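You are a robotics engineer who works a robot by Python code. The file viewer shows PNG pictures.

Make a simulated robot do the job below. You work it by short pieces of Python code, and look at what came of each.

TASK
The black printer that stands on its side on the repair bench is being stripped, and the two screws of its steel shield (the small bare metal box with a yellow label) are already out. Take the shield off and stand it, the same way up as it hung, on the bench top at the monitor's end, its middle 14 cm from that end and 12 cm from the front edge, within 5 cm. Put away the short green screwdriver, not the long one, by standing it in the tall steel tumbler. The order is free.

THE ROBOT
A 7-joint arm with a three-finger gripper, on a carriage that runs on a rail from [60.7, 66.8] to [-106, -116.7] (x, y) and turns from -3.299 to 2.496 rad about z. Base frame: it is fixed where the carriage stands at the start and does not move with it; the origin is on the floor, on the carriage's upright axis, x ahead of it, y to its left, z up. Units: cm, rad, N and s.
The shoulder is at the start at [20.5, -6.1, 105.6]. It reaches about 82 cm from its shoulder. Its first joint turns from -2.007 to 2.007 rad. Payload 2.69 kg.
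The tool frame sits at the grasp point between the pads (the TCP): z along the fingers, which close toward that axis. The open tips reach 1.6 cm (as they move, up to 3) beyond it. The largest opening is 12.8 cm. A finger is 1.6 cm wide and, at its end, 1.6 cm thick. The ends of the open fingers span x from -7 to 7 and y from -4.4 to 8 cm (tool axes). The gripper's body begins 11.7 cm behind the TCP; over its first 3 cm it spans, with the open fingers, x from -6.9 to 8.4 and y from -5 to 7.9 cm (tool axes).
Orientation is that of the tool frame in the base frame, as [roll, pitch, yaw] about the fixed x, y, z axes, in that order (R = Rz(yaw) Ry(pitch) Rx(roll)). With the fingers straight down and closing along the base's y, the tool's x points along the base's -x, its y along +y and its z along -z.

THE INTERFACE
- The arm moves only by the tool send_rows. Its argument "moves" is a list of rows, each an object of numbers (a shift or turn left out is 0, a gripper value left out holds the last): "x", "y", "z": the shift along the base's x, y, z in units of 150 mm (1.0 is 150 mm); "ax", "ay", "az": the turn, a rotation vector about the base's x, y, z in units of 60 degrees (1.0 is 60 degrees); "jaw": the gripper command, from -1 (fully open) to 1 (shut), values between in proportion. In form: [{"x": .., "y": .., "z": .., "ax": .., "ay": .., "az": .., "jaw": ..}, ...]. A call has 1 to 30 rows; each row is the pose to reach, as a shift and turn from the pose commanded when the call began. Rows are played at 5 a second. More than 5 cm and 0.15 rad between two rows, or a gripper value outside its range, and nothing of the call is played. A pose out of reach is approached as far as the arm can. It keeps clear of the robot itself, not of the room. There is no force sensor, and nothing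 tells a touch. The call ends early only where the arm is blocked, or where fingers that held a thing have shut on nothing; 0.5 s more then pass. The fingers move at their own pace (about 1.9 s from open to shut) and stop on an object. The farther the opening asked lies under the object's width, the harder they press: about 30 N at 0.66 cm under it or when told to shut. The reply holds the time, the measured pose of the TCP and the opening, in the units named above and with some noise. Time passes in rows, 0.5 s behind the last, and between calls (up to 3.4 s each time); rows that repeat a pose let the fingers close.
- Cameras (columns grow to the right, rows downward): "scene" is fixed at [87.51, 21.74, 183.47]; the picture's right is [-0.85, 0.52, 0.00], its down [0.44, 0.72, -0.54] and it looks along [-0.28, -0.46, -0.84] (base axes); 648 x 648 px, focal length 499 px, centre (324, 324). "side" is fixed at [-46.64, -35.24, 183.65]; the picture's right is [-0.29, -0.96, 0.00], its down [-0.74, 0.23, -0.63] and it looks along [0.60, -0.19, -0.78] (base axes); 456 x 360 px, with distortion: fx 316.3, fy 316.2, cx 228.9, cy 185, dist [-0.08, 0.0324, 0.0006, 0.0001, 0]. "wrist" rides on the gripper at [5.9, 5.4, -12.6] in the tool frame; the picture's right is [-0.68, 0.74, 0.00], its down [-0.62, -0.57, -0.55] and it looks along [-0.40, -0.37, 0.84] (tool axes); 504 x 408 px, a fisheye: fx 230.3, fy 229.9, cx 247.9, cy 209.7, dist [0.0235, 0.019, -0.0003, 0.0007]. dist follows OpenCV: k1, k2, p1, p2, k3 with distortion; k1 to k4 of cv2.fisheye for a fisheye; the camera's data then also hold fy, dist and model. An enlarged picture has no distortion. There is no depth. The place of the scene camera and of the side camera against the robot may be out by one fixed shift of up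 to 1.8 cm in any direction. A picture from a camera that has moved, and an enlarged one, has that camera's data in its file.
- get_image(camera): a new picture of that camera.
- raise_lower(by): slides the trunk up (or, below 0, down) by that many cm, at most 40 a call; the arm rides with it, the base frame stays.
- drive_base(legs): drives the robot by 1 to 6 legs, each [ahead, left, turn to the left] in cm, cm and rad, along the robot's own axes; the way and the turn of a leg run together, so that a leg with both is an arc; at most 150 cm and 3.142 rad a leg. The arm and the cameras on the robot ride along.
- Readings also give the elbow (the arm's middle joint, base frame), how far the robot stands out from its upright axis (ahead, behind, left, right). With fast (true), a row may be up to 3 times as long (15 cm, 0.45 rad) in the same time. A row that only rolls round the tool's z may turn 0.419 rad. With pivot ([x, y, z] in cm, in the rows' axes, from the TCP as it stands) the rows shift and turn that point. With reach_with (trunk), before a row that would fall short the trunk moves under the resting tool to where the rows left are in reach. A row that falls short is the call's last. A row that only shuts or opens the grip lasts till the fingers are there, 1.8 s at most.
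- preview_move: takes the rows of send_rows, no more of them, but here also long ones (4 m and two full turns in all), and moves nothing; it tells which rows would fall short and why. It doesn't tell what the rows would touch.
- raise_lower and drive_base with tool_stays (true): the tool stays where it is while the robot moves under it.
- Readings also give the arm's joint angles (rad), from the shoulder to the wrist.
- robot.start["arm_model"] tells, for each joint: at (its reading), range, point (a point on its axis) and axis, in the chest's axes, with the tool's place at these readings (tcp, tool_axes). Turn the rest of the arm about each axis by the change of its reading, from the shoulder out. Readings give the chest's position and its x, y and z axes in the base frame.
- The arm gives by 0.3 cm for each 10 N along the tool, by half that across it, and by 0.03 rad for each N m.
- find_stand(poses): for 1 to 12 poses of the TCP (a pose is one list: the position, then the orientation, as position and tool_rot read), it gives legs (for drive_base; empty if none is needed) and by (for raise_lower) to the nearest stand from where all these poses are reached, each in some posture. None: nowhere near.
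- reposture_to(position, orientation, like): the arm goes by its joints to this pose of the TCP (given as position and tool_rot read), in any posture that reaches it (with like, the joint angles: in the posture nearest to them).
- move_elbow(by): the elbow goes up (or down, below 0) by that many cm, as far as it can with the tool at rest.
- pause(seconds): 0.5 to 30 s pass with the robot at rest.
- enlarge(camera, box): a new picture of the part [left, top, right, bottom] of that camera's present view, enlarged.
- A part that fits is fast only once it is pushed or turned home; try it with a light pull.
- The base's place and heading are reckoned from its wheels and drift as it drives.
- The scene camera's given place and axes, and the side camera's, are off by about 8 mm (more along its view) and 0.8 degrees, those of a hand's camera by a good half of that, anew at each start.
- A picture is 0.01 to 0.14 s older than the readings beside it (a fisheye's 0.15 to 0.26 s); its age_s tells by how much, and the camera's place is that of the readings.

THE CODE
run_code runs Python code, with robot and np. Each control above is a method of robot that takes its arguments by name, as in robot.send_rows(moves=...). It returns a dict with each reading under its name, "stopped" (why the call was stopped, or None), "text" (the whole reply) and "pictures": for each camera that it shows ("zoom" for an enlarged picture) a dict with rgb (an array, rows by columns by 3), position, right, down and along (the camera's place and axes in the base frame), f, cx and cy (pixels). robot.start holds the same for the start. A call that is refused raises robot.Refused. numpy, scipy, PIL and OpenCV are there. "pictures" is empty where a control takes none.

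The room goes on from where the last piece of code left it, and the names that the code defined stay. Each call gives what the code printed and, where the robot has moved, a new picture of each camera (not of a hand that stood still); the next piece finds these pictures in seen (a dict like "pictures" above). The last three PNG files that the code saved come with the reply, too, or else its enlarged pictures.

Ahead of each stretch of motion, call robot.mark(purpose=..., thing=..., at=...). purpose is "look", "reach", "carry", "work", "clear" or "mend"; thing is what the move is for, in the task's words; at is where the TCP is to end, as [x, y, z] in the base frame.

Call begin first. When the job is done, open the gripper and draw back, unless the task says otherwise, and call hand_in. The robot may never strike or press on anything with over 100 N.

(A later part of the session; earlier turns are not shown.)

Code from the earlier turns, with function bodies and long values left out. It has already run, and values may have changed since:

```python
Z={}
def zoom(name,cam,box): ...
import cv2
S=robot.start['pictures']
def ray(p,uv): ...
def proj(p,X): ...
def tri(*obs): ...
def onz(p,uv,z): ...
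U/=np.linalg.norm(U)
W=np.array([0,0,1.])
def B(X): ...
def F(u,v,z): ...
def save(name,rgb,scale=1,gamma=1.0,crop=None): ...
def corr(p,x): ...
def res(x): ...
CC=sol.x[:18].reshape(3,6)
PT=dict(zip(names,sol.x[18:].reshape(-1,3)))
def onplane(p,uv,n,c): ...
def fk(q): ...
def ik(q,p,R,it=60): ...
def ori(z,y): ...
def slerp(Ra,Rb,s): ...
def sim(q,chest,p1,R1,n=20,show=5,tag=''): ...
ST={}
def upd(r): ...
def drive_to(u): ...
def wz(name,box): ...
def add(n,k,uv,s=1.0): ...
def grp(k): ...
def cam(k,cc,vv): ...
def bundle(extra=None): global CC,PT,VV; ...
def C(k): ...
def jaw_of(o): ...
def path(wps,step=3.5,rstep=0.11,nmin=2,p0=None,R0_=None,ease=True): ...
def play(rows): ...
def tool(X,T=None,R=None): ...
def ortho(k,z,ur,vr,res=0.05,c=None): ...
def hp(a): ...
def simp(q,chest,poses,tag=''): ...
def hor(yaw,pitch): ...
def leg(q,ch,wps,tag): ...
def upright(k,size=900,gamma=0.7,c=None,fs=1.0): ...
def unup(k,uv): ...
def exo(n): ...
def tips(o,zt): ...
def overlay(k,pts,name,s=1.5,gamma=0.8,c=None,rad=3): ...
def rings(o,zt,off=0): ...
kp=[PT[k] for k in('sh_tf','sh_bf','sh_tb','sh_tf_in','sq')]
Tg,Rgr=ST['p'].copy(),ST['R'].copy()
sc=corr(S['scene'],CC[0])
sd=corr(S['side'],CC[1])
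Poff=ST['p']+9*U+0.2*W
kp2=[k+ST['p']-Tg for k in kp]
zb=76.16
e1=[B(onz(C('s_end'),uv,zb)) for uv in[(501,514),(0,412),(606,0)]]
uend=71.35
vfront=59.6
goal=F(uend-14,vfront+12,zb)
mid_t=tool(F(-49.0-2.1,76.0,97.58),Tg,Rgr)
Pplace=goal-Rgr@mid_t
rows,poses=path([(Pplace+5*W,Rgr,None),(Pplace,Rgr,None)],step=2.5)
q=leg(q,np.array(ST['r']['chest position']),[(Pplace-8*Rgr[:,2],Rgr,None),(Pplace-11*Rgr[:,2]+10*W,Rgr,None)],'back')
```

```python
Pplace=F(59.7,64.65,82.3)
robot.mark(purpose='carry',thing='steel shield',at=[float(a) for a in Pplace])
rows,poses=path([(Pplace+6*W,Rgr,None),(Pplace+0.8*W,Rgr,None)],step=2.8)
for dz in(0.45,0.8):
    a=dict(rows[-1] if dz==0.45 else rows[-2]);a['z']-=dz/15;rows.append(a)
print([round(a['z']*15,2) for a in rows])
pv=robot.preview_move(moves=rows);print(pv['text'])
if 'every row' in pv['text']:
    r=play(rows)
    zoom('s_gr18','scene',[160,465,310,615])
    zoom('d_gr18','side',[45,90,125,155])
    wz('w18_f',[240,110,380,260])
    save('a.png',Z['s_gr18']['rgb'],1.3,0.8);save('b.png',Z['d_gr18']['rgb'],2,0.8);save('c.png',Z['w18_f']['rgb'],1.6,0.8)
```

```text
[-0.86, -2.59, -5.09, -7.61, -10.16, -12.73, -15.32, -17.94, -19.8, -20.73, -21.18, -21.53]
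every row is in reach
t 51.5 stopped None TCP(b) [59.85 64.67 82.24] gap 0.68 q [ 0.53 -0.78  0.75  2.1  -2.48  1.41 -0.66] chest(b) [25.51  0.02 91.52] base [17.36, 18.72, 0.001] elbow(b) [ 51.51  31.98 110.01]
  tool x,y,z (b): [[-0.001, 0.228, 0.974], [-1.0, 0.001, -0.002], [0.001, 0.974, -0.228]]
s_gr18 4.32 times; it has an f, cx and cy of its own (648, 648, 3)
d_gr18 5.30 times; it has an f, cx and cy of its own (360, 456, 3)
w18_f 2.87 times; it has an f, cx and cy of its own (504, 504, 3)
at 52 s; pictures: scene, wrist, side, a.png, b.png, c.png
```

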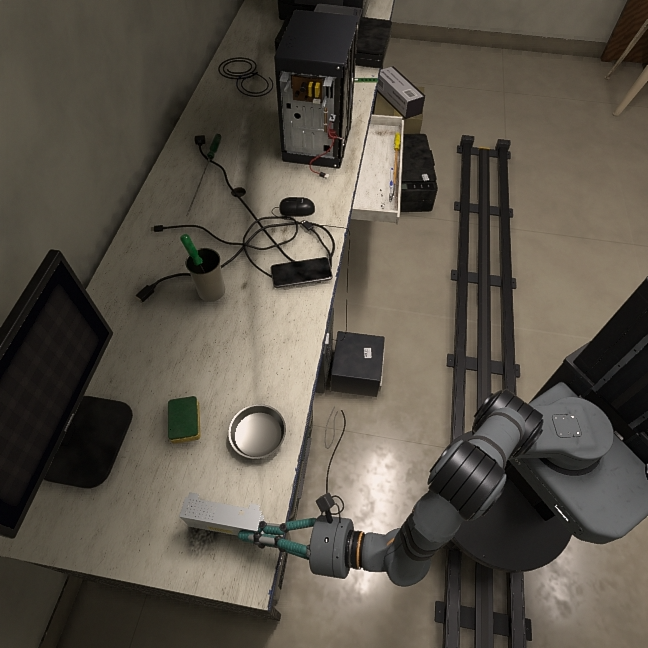

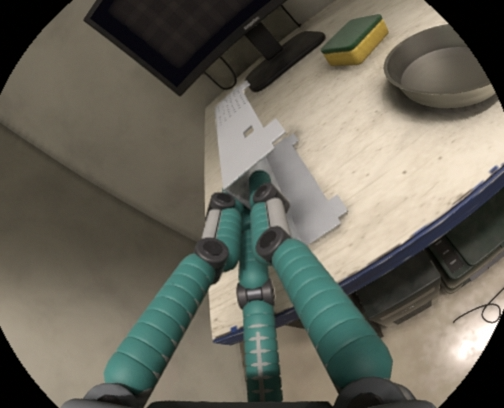

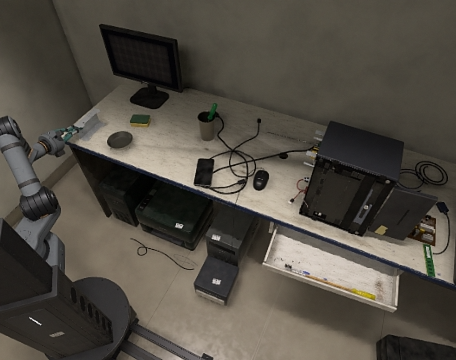

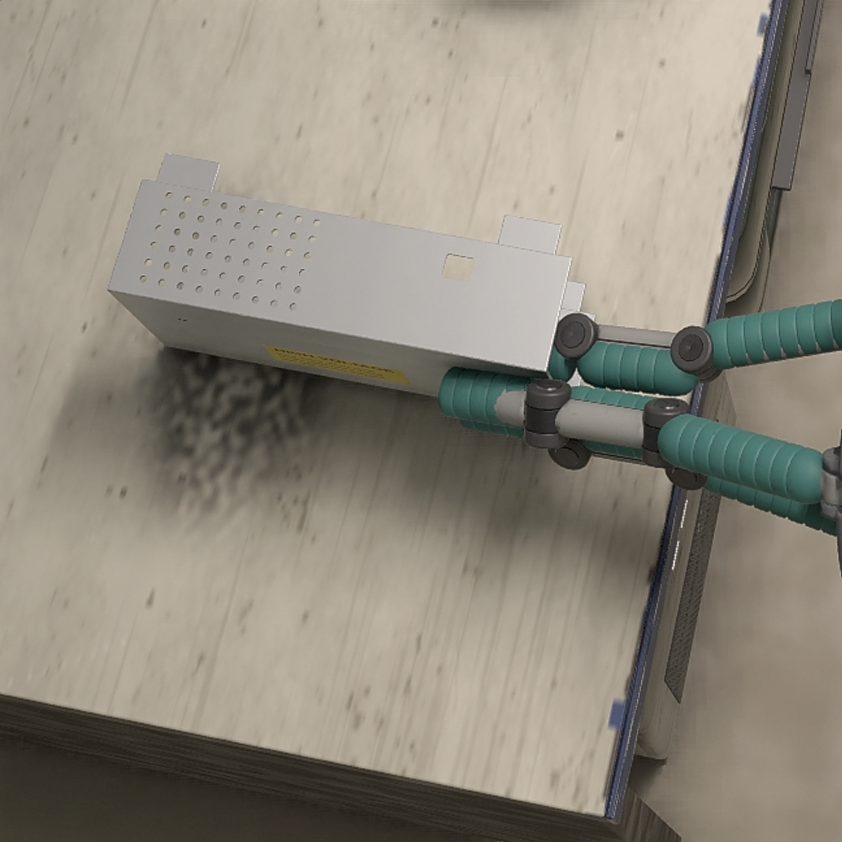

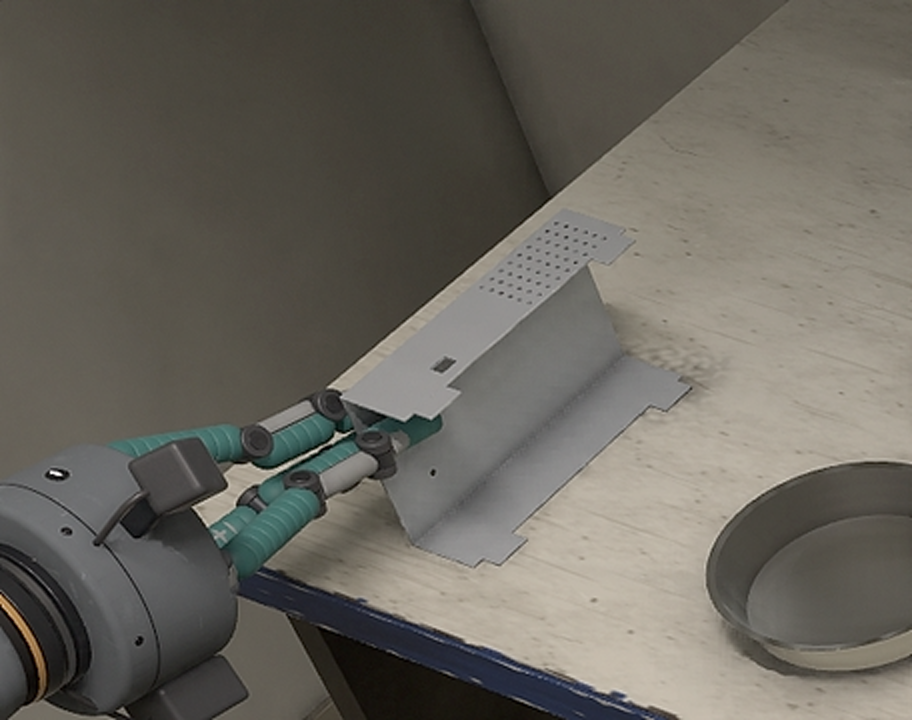

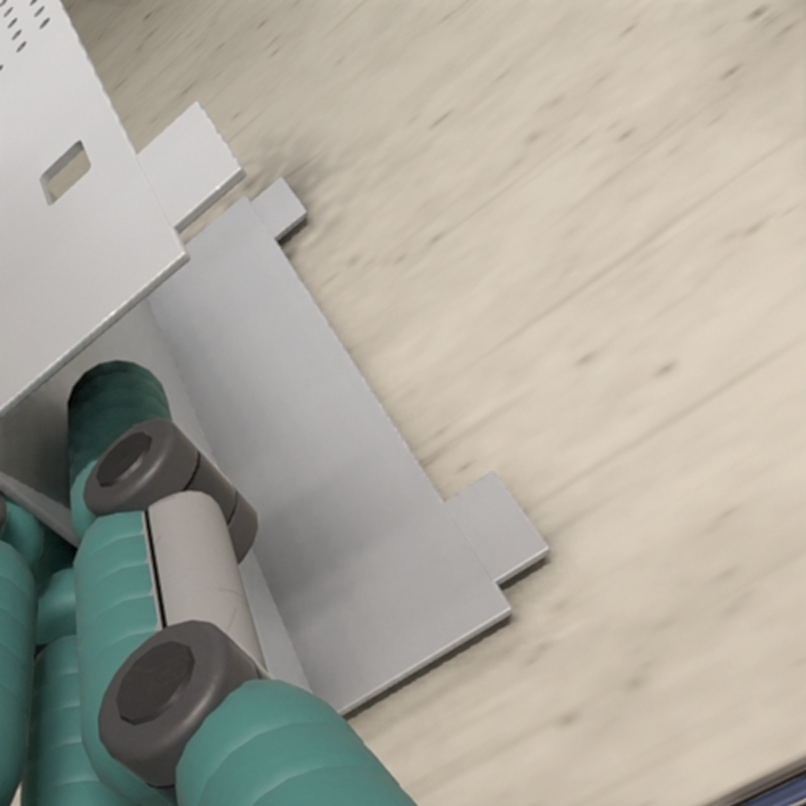

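```python
for n,a,b in[('tb',(108,290),(564,208)),('tf',(545,372),(342,396)),('sq',(458,267),(444,365)),('bb',(167,346),(626,353)),('tabf_low',(585,283),(498,565))]:
    X,e=tri((C('s_gr18'),np.array(a)/1.3),(C('d_gr18'),np.array(b)/2));print(n,B(X),e,tool(X))
for ur,vr in[((46,53),(62,70)),((46,53),(72,82))]:
  for z in(75.6,75.8,76.0,76.2):
    a=hp(ortho('s_gr18',z,(ur[0]-1,ur[1]+1),(vr[0]-1,vr[1]+1)));b=hp(ortho('d_gr18',z,ur,vr))
    m=cv2.matchTemplate(a,b,cv2.TM_CCOEFF_NORMED);_,mv,_,ml=cv2.minMaxLoc(m);print(z,round(mv,2),'du,dv',round(ml[0]*.05-1,2),round(ml[1]*.05-1,2))
wz('w18_g',[190,80,360,260])
g=lambda k:np.asarray(Z[k]['rgb']).mean(2).astype(np.uint8)
save('a.png',np.dstack([g('w16_f'),g('w18_g'),g('w18_g')]),1.7)
wz('w18_h',[295,185,355,245]);save('b.png',Z['w18_h']['rgb'],1.4)
```

```text
tb [59.7  79.2  84.78] [0.02 0.02] [ 5.79  0.16 13.58]
tf [59.63 64.14 84.82] [0.08 0.08] [ 2.39  0.22 -1.1 ]
sq [56.93 67.79 84.83] [0.01 0.01] [3.24 2.92 2.45]
bb [59.71 79.24 75.98] [0.15 0.15] [-2.77  0.17 15.62]
tabf_low [55.02 64.67 76.06] [0.02 0.02] [-6.01  4.84  1.41]
75.6 0.4 du,dv -0.5 -0.2
75.8 0.41 du,dv -0.25 -0.1
76.0 0.42 du,dv 0.0 0.0
76.2 0.44 du,dv -1.0 0.85
75.6 0.06 du,dv -0.3 -0.2
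75.8 0.07 du,dv -0.15 -0.05
76.0 0.07 du,dv -0.05 0.05
76.2 0.09 du,dv -1.0 0.4
w18_g 2.38 times; it has an f, cx and cy of its own (504, 504, 3)
w18_h 7.41 times; it has an f, cx and cy of its own (504, 504, 3)
at 52 s; pictures: a.png, b.png
```

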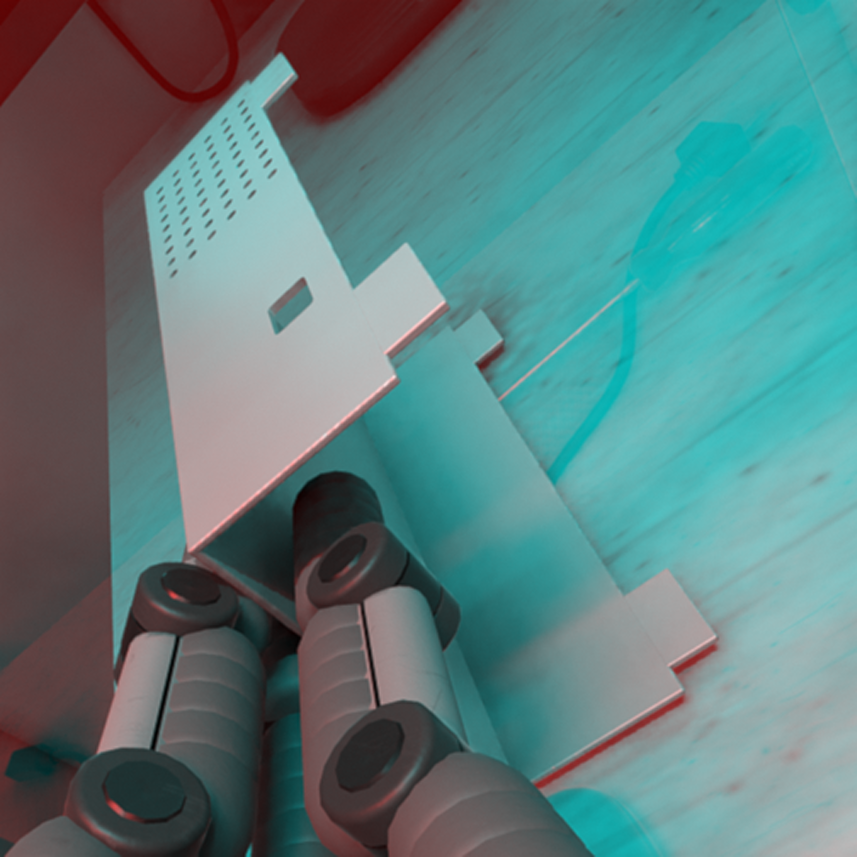

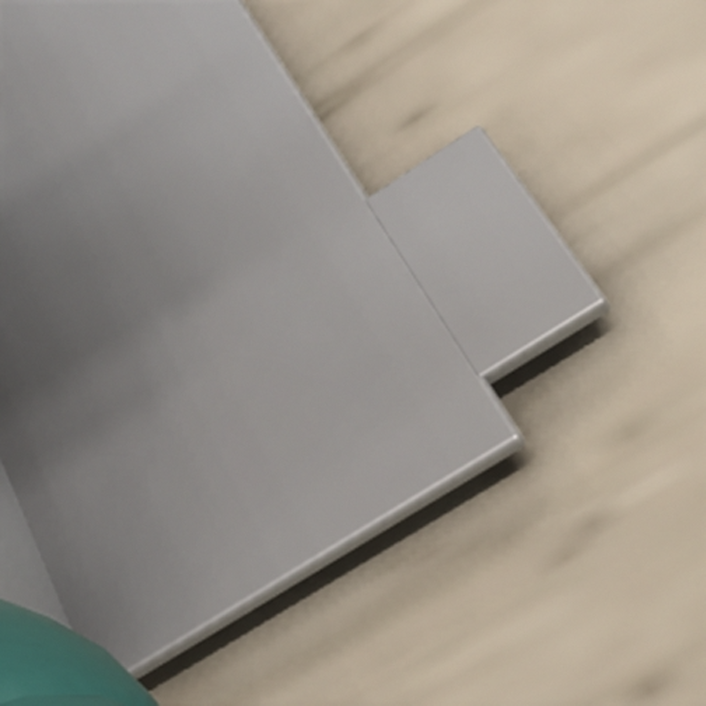

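```python
r=play([dict(z=-0.15/15,jaw=1.0),dict(z=-0.15/15,jaw=jaw_of(3.2))])
zoom('s_gr19','scene',[160,465,310,615])
zoom('d_gr19','side',[45,90,125,155])
wz('w19_f',[190,80,360,260])
save('a.png',Z['s_gr19']['rgb'],1.3,0.8);save('b.png',Z['d_gr19']['rgb'],2,0.8);save('c.png',Z['w19_f']['rgb'],1.4,0.8)
```

```text
t 52.4 stopped None TCP(b) [59.64 64.54 82.17] gap 3.22 q [ 0.53 -0.78  0.76  2.11 -2.48  1.42 -0.65] chest(b) [25.5   0.01 91.52] base [17.36, 18.72, 0.001] elbow(b) [ 51.82  31.93 110.09]
  tool x,y,z (b): [[-0.001, 0.228, 0.974], [-1.0, -0.0, -0.002], [0.0, 0.974, -0.228]]
s_gr19 4.32 times; it has an f, cx and cy of its own (648, 648, 3)
d_gr19 5.30 times; it has an f, cx and cy of its own (360, 456, 3)
w19_f 2.38 times; it has an f, cx and cy of its own (504, 504, 3)
at 52 s; pictures: scene, wrist, side, a.png, b.png, c.png
```

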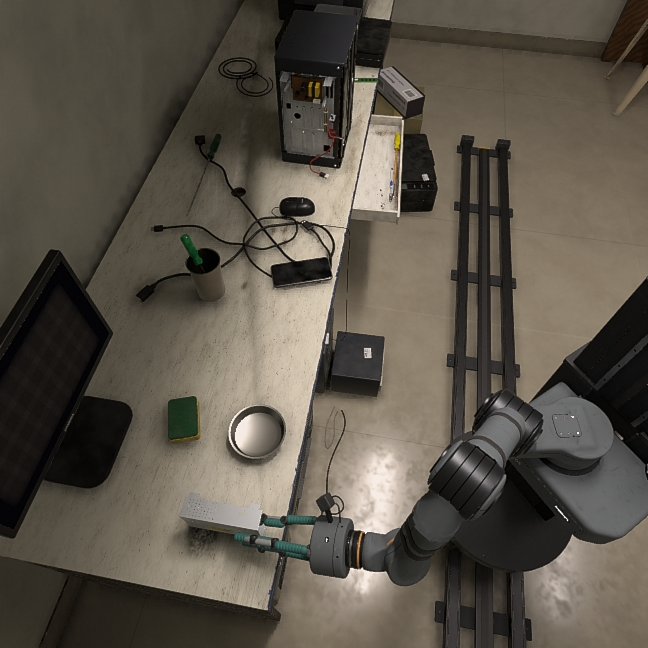

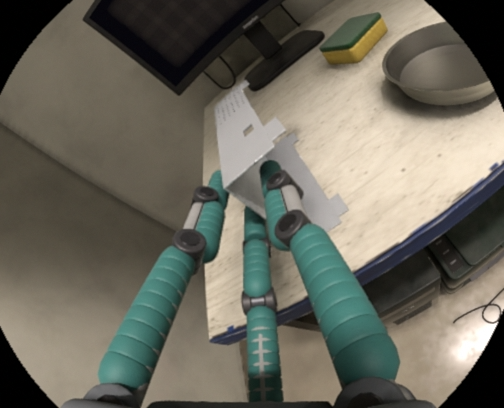

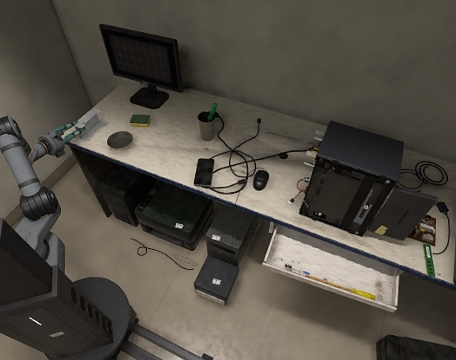

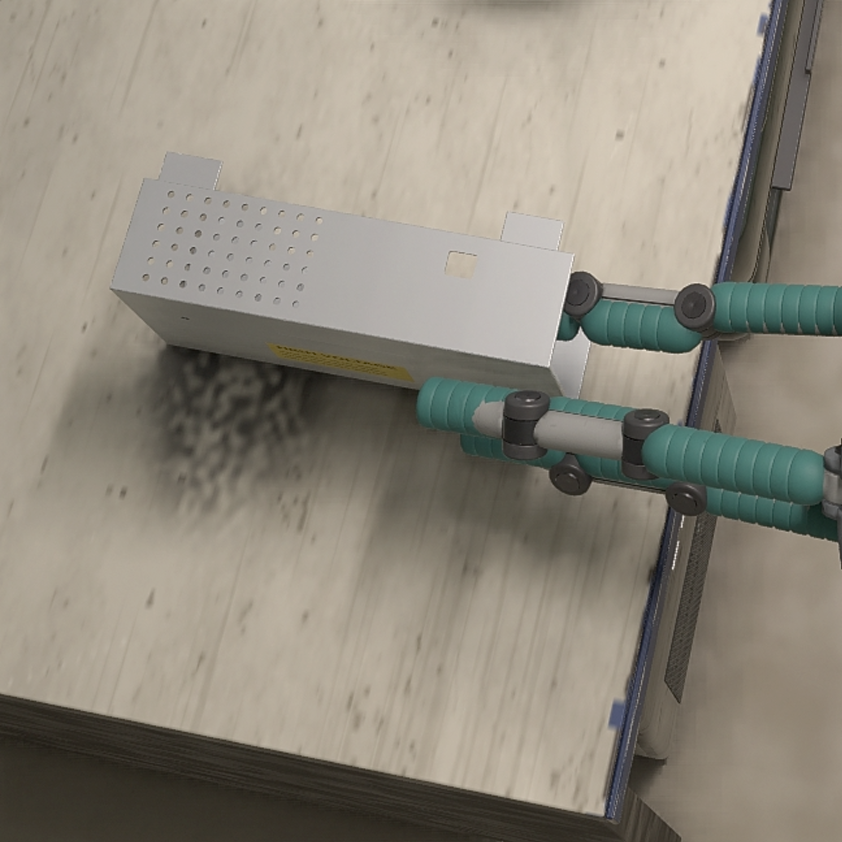

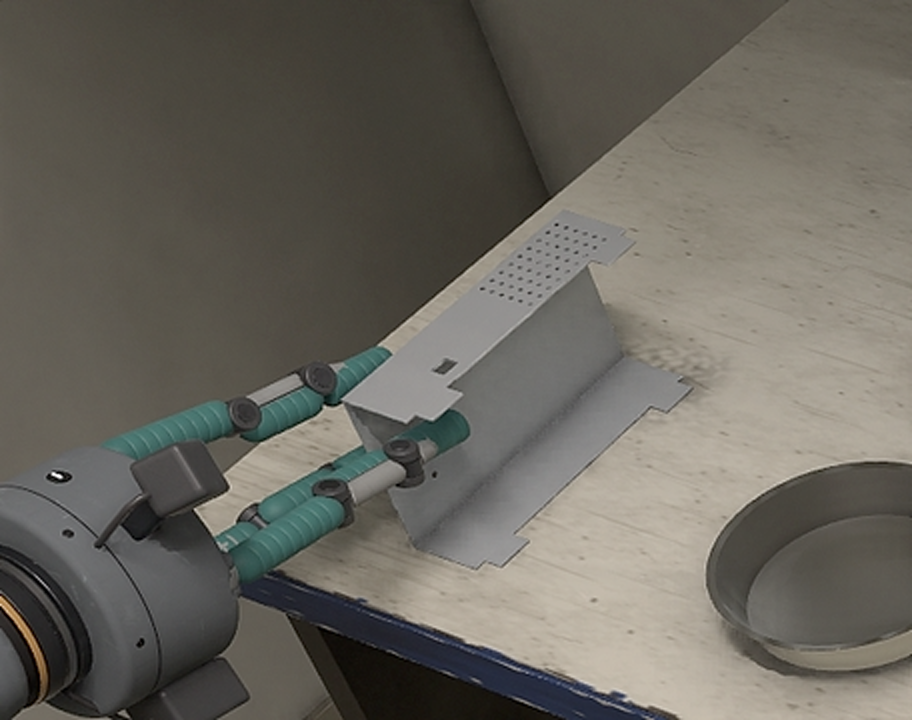

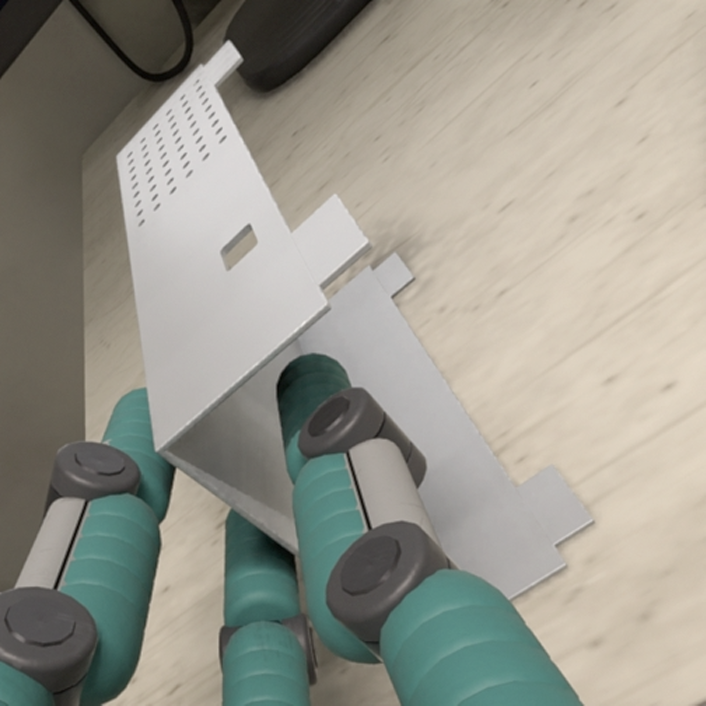

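```python
R=ST['R'];Pfin=F(60,53,96)
robot.mark(purpose='clear',thing='steel shield',at=[float(a) for a in Pfin])
rows,poses=path([(ST['p']-3.5*R[:,2]+0.15*U,R,None),(ST['p']-7.5*R[:,2]+0.2*U,R,None),(Pfin,R,-1.0)],step=2.2)
pv=robot.preview_move(moves=rows);print(pv['text'])
if 'every row' in pv['text']:
    r=play(rows)
    zoom('s_fin','scene',[160,465,310,615])
    zoom('d_fin','side',[45,90,125,155])
    zoom('s_fin2','scene',[130,50,420,340])
    save('a.png',Z['s_fin']['rgb'],1.3,0.8);save('b.png',Z['d_fin']['rgb'],2,0.8);save('c.png',Z['s_fin2']['rgb'],1.3,0.8)
```

```text
every row is in reach
t 55.2 stopped None TCP(b) [60.06 53.01 95.89] gap 12.77 q [ 0.33 -0.89  0.18  2.34 -2.08  1.45 -1.05] chest(b) [25.5   0.01 91.52] base [17.36, 18.72, 0.001] elbow(b) [ 44.06  21.28 119.22]
  tool x,y,z (b): [[-0.004, 0.227, 0.974], [-1.0, 0.007, -0.005], [0.008, 0.974, -0.227]]
s_fin 4.32 times; it has an f, cx and cy of its own (648, 648, 3)
d_fin 5.30 times; it has an f, cx and cy of its own (360, 456, 3)
s_fin2 2.23 times; it has an f, cx and cy of its own (648, 648, 3)
at 55 s; pictures: scene, wrist, side, a.png, b.png, c.png
```

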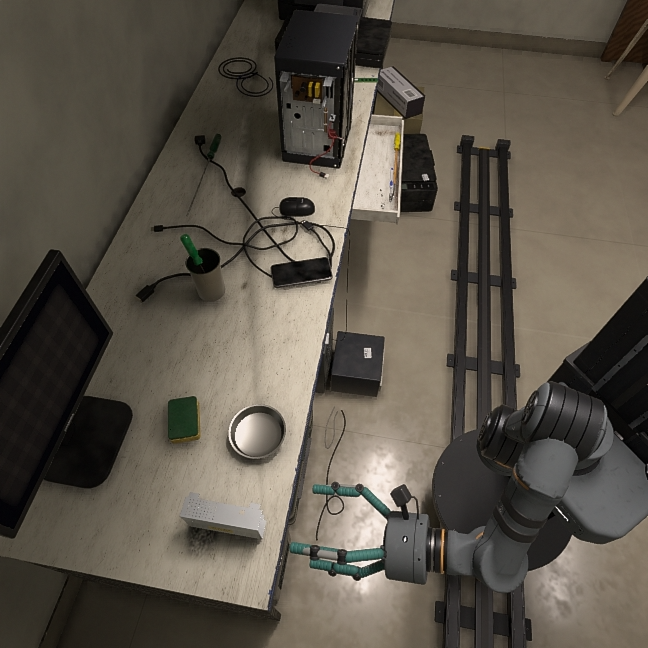

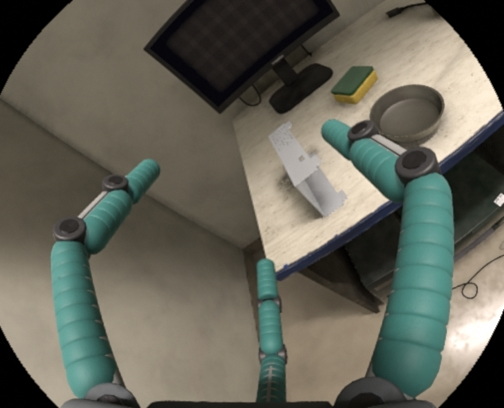

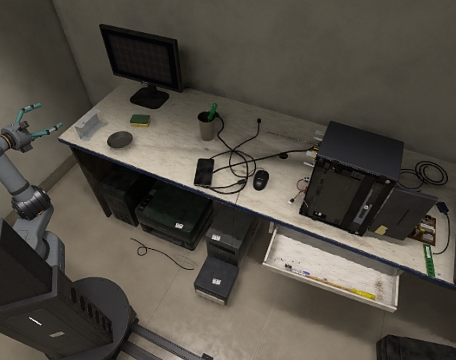

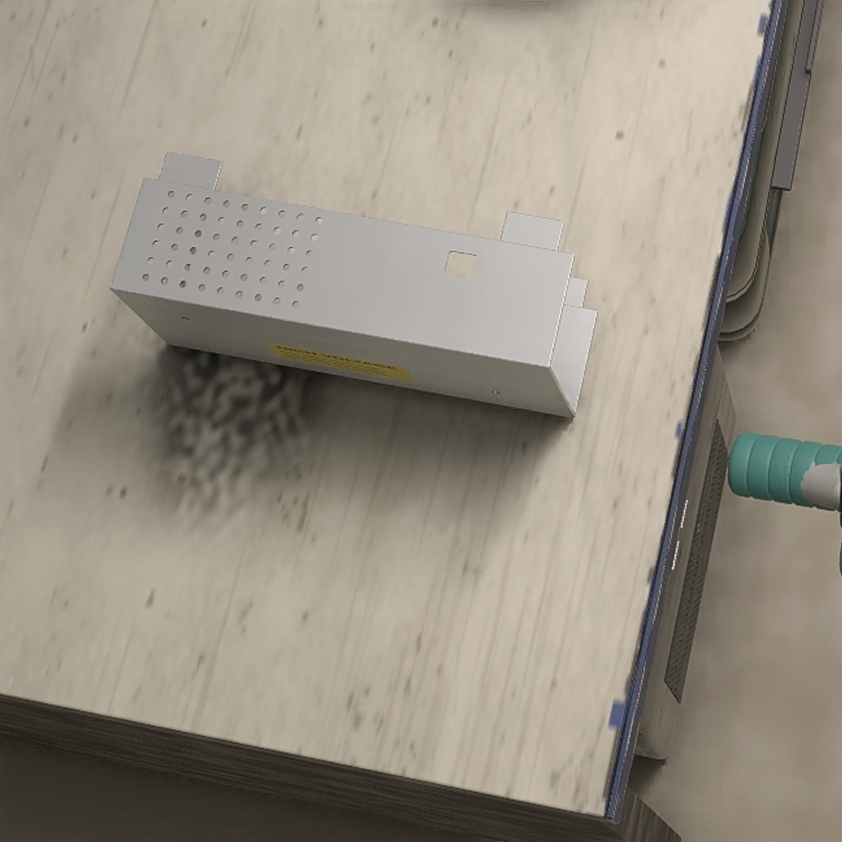

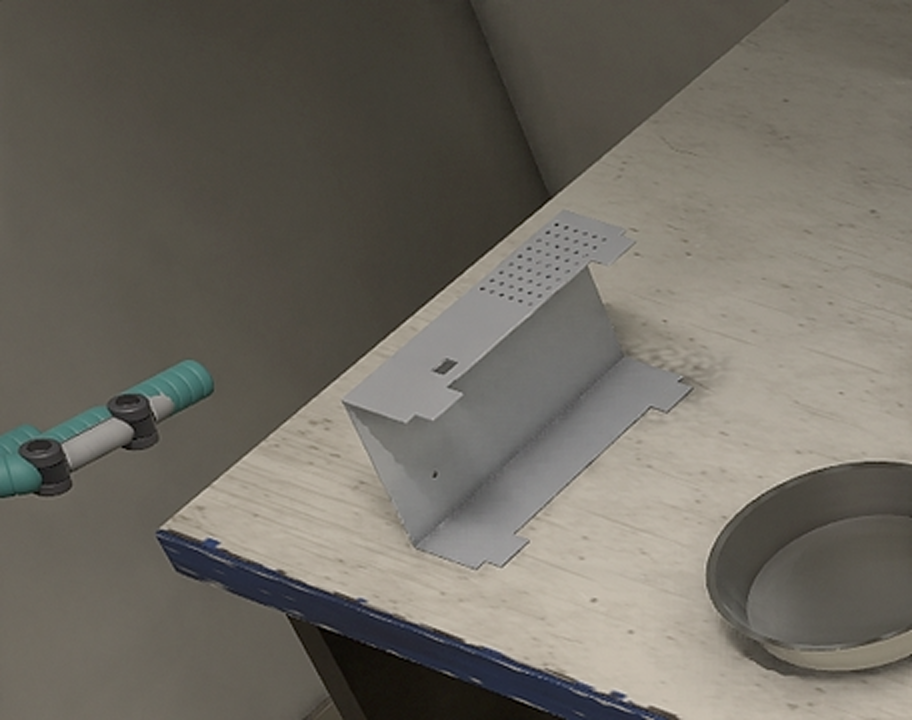

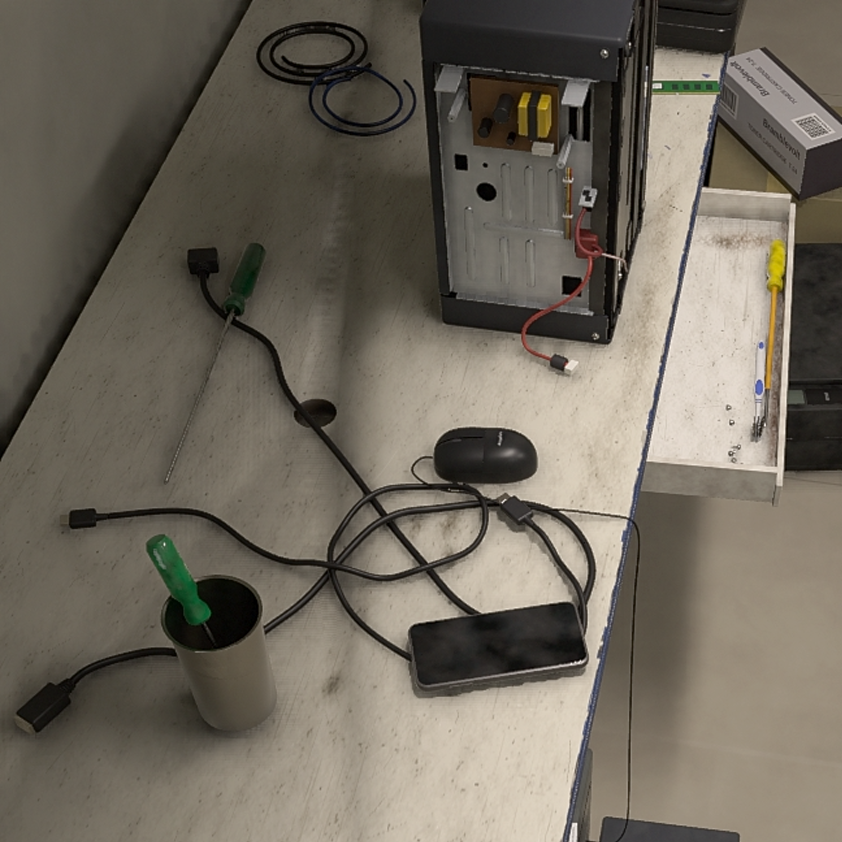

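```python
f=lambda uv:B(onz(C('s_fin'),np.array(uv)/1.3,76.0))
corner=f((612,818));mid=(f((169,344))+f((597,311)))/2
print('from end',corner[0]-mid[0],'from front',mid[1]-corner[1])
print('long one',np.linalg.norm(onz(C('s_long'),(158,571),76.2)-onz(C('s_long'),(342,88),77.5)))
now=robot.get_image(camera='scene')['pictures']['scene']['rgb']
d=np.abs(cv2.GaussianBlur(np.asarray(now).astype(np.float32),(0,0),1)-cv2.GaussianBlur(np.asarray(S['scene']['rgb']).astype(np.float32),(0,0),1))
save('a.png',np.clip(d*4,0,255))
```

```text
from end 13.672023718851264 from front 11.796066497381979
long one 37.35360163842432
at 55 s; pictures: a.png
```

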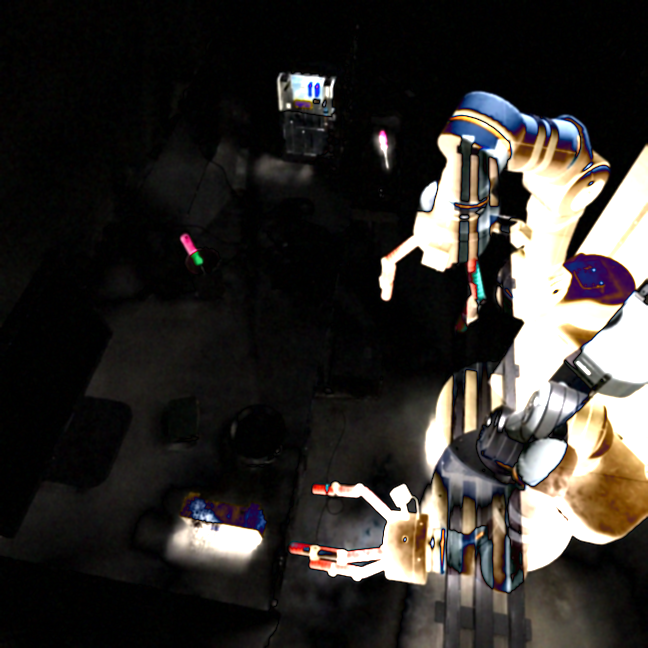

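Request:
hand_in()

```text
Handed in.
```

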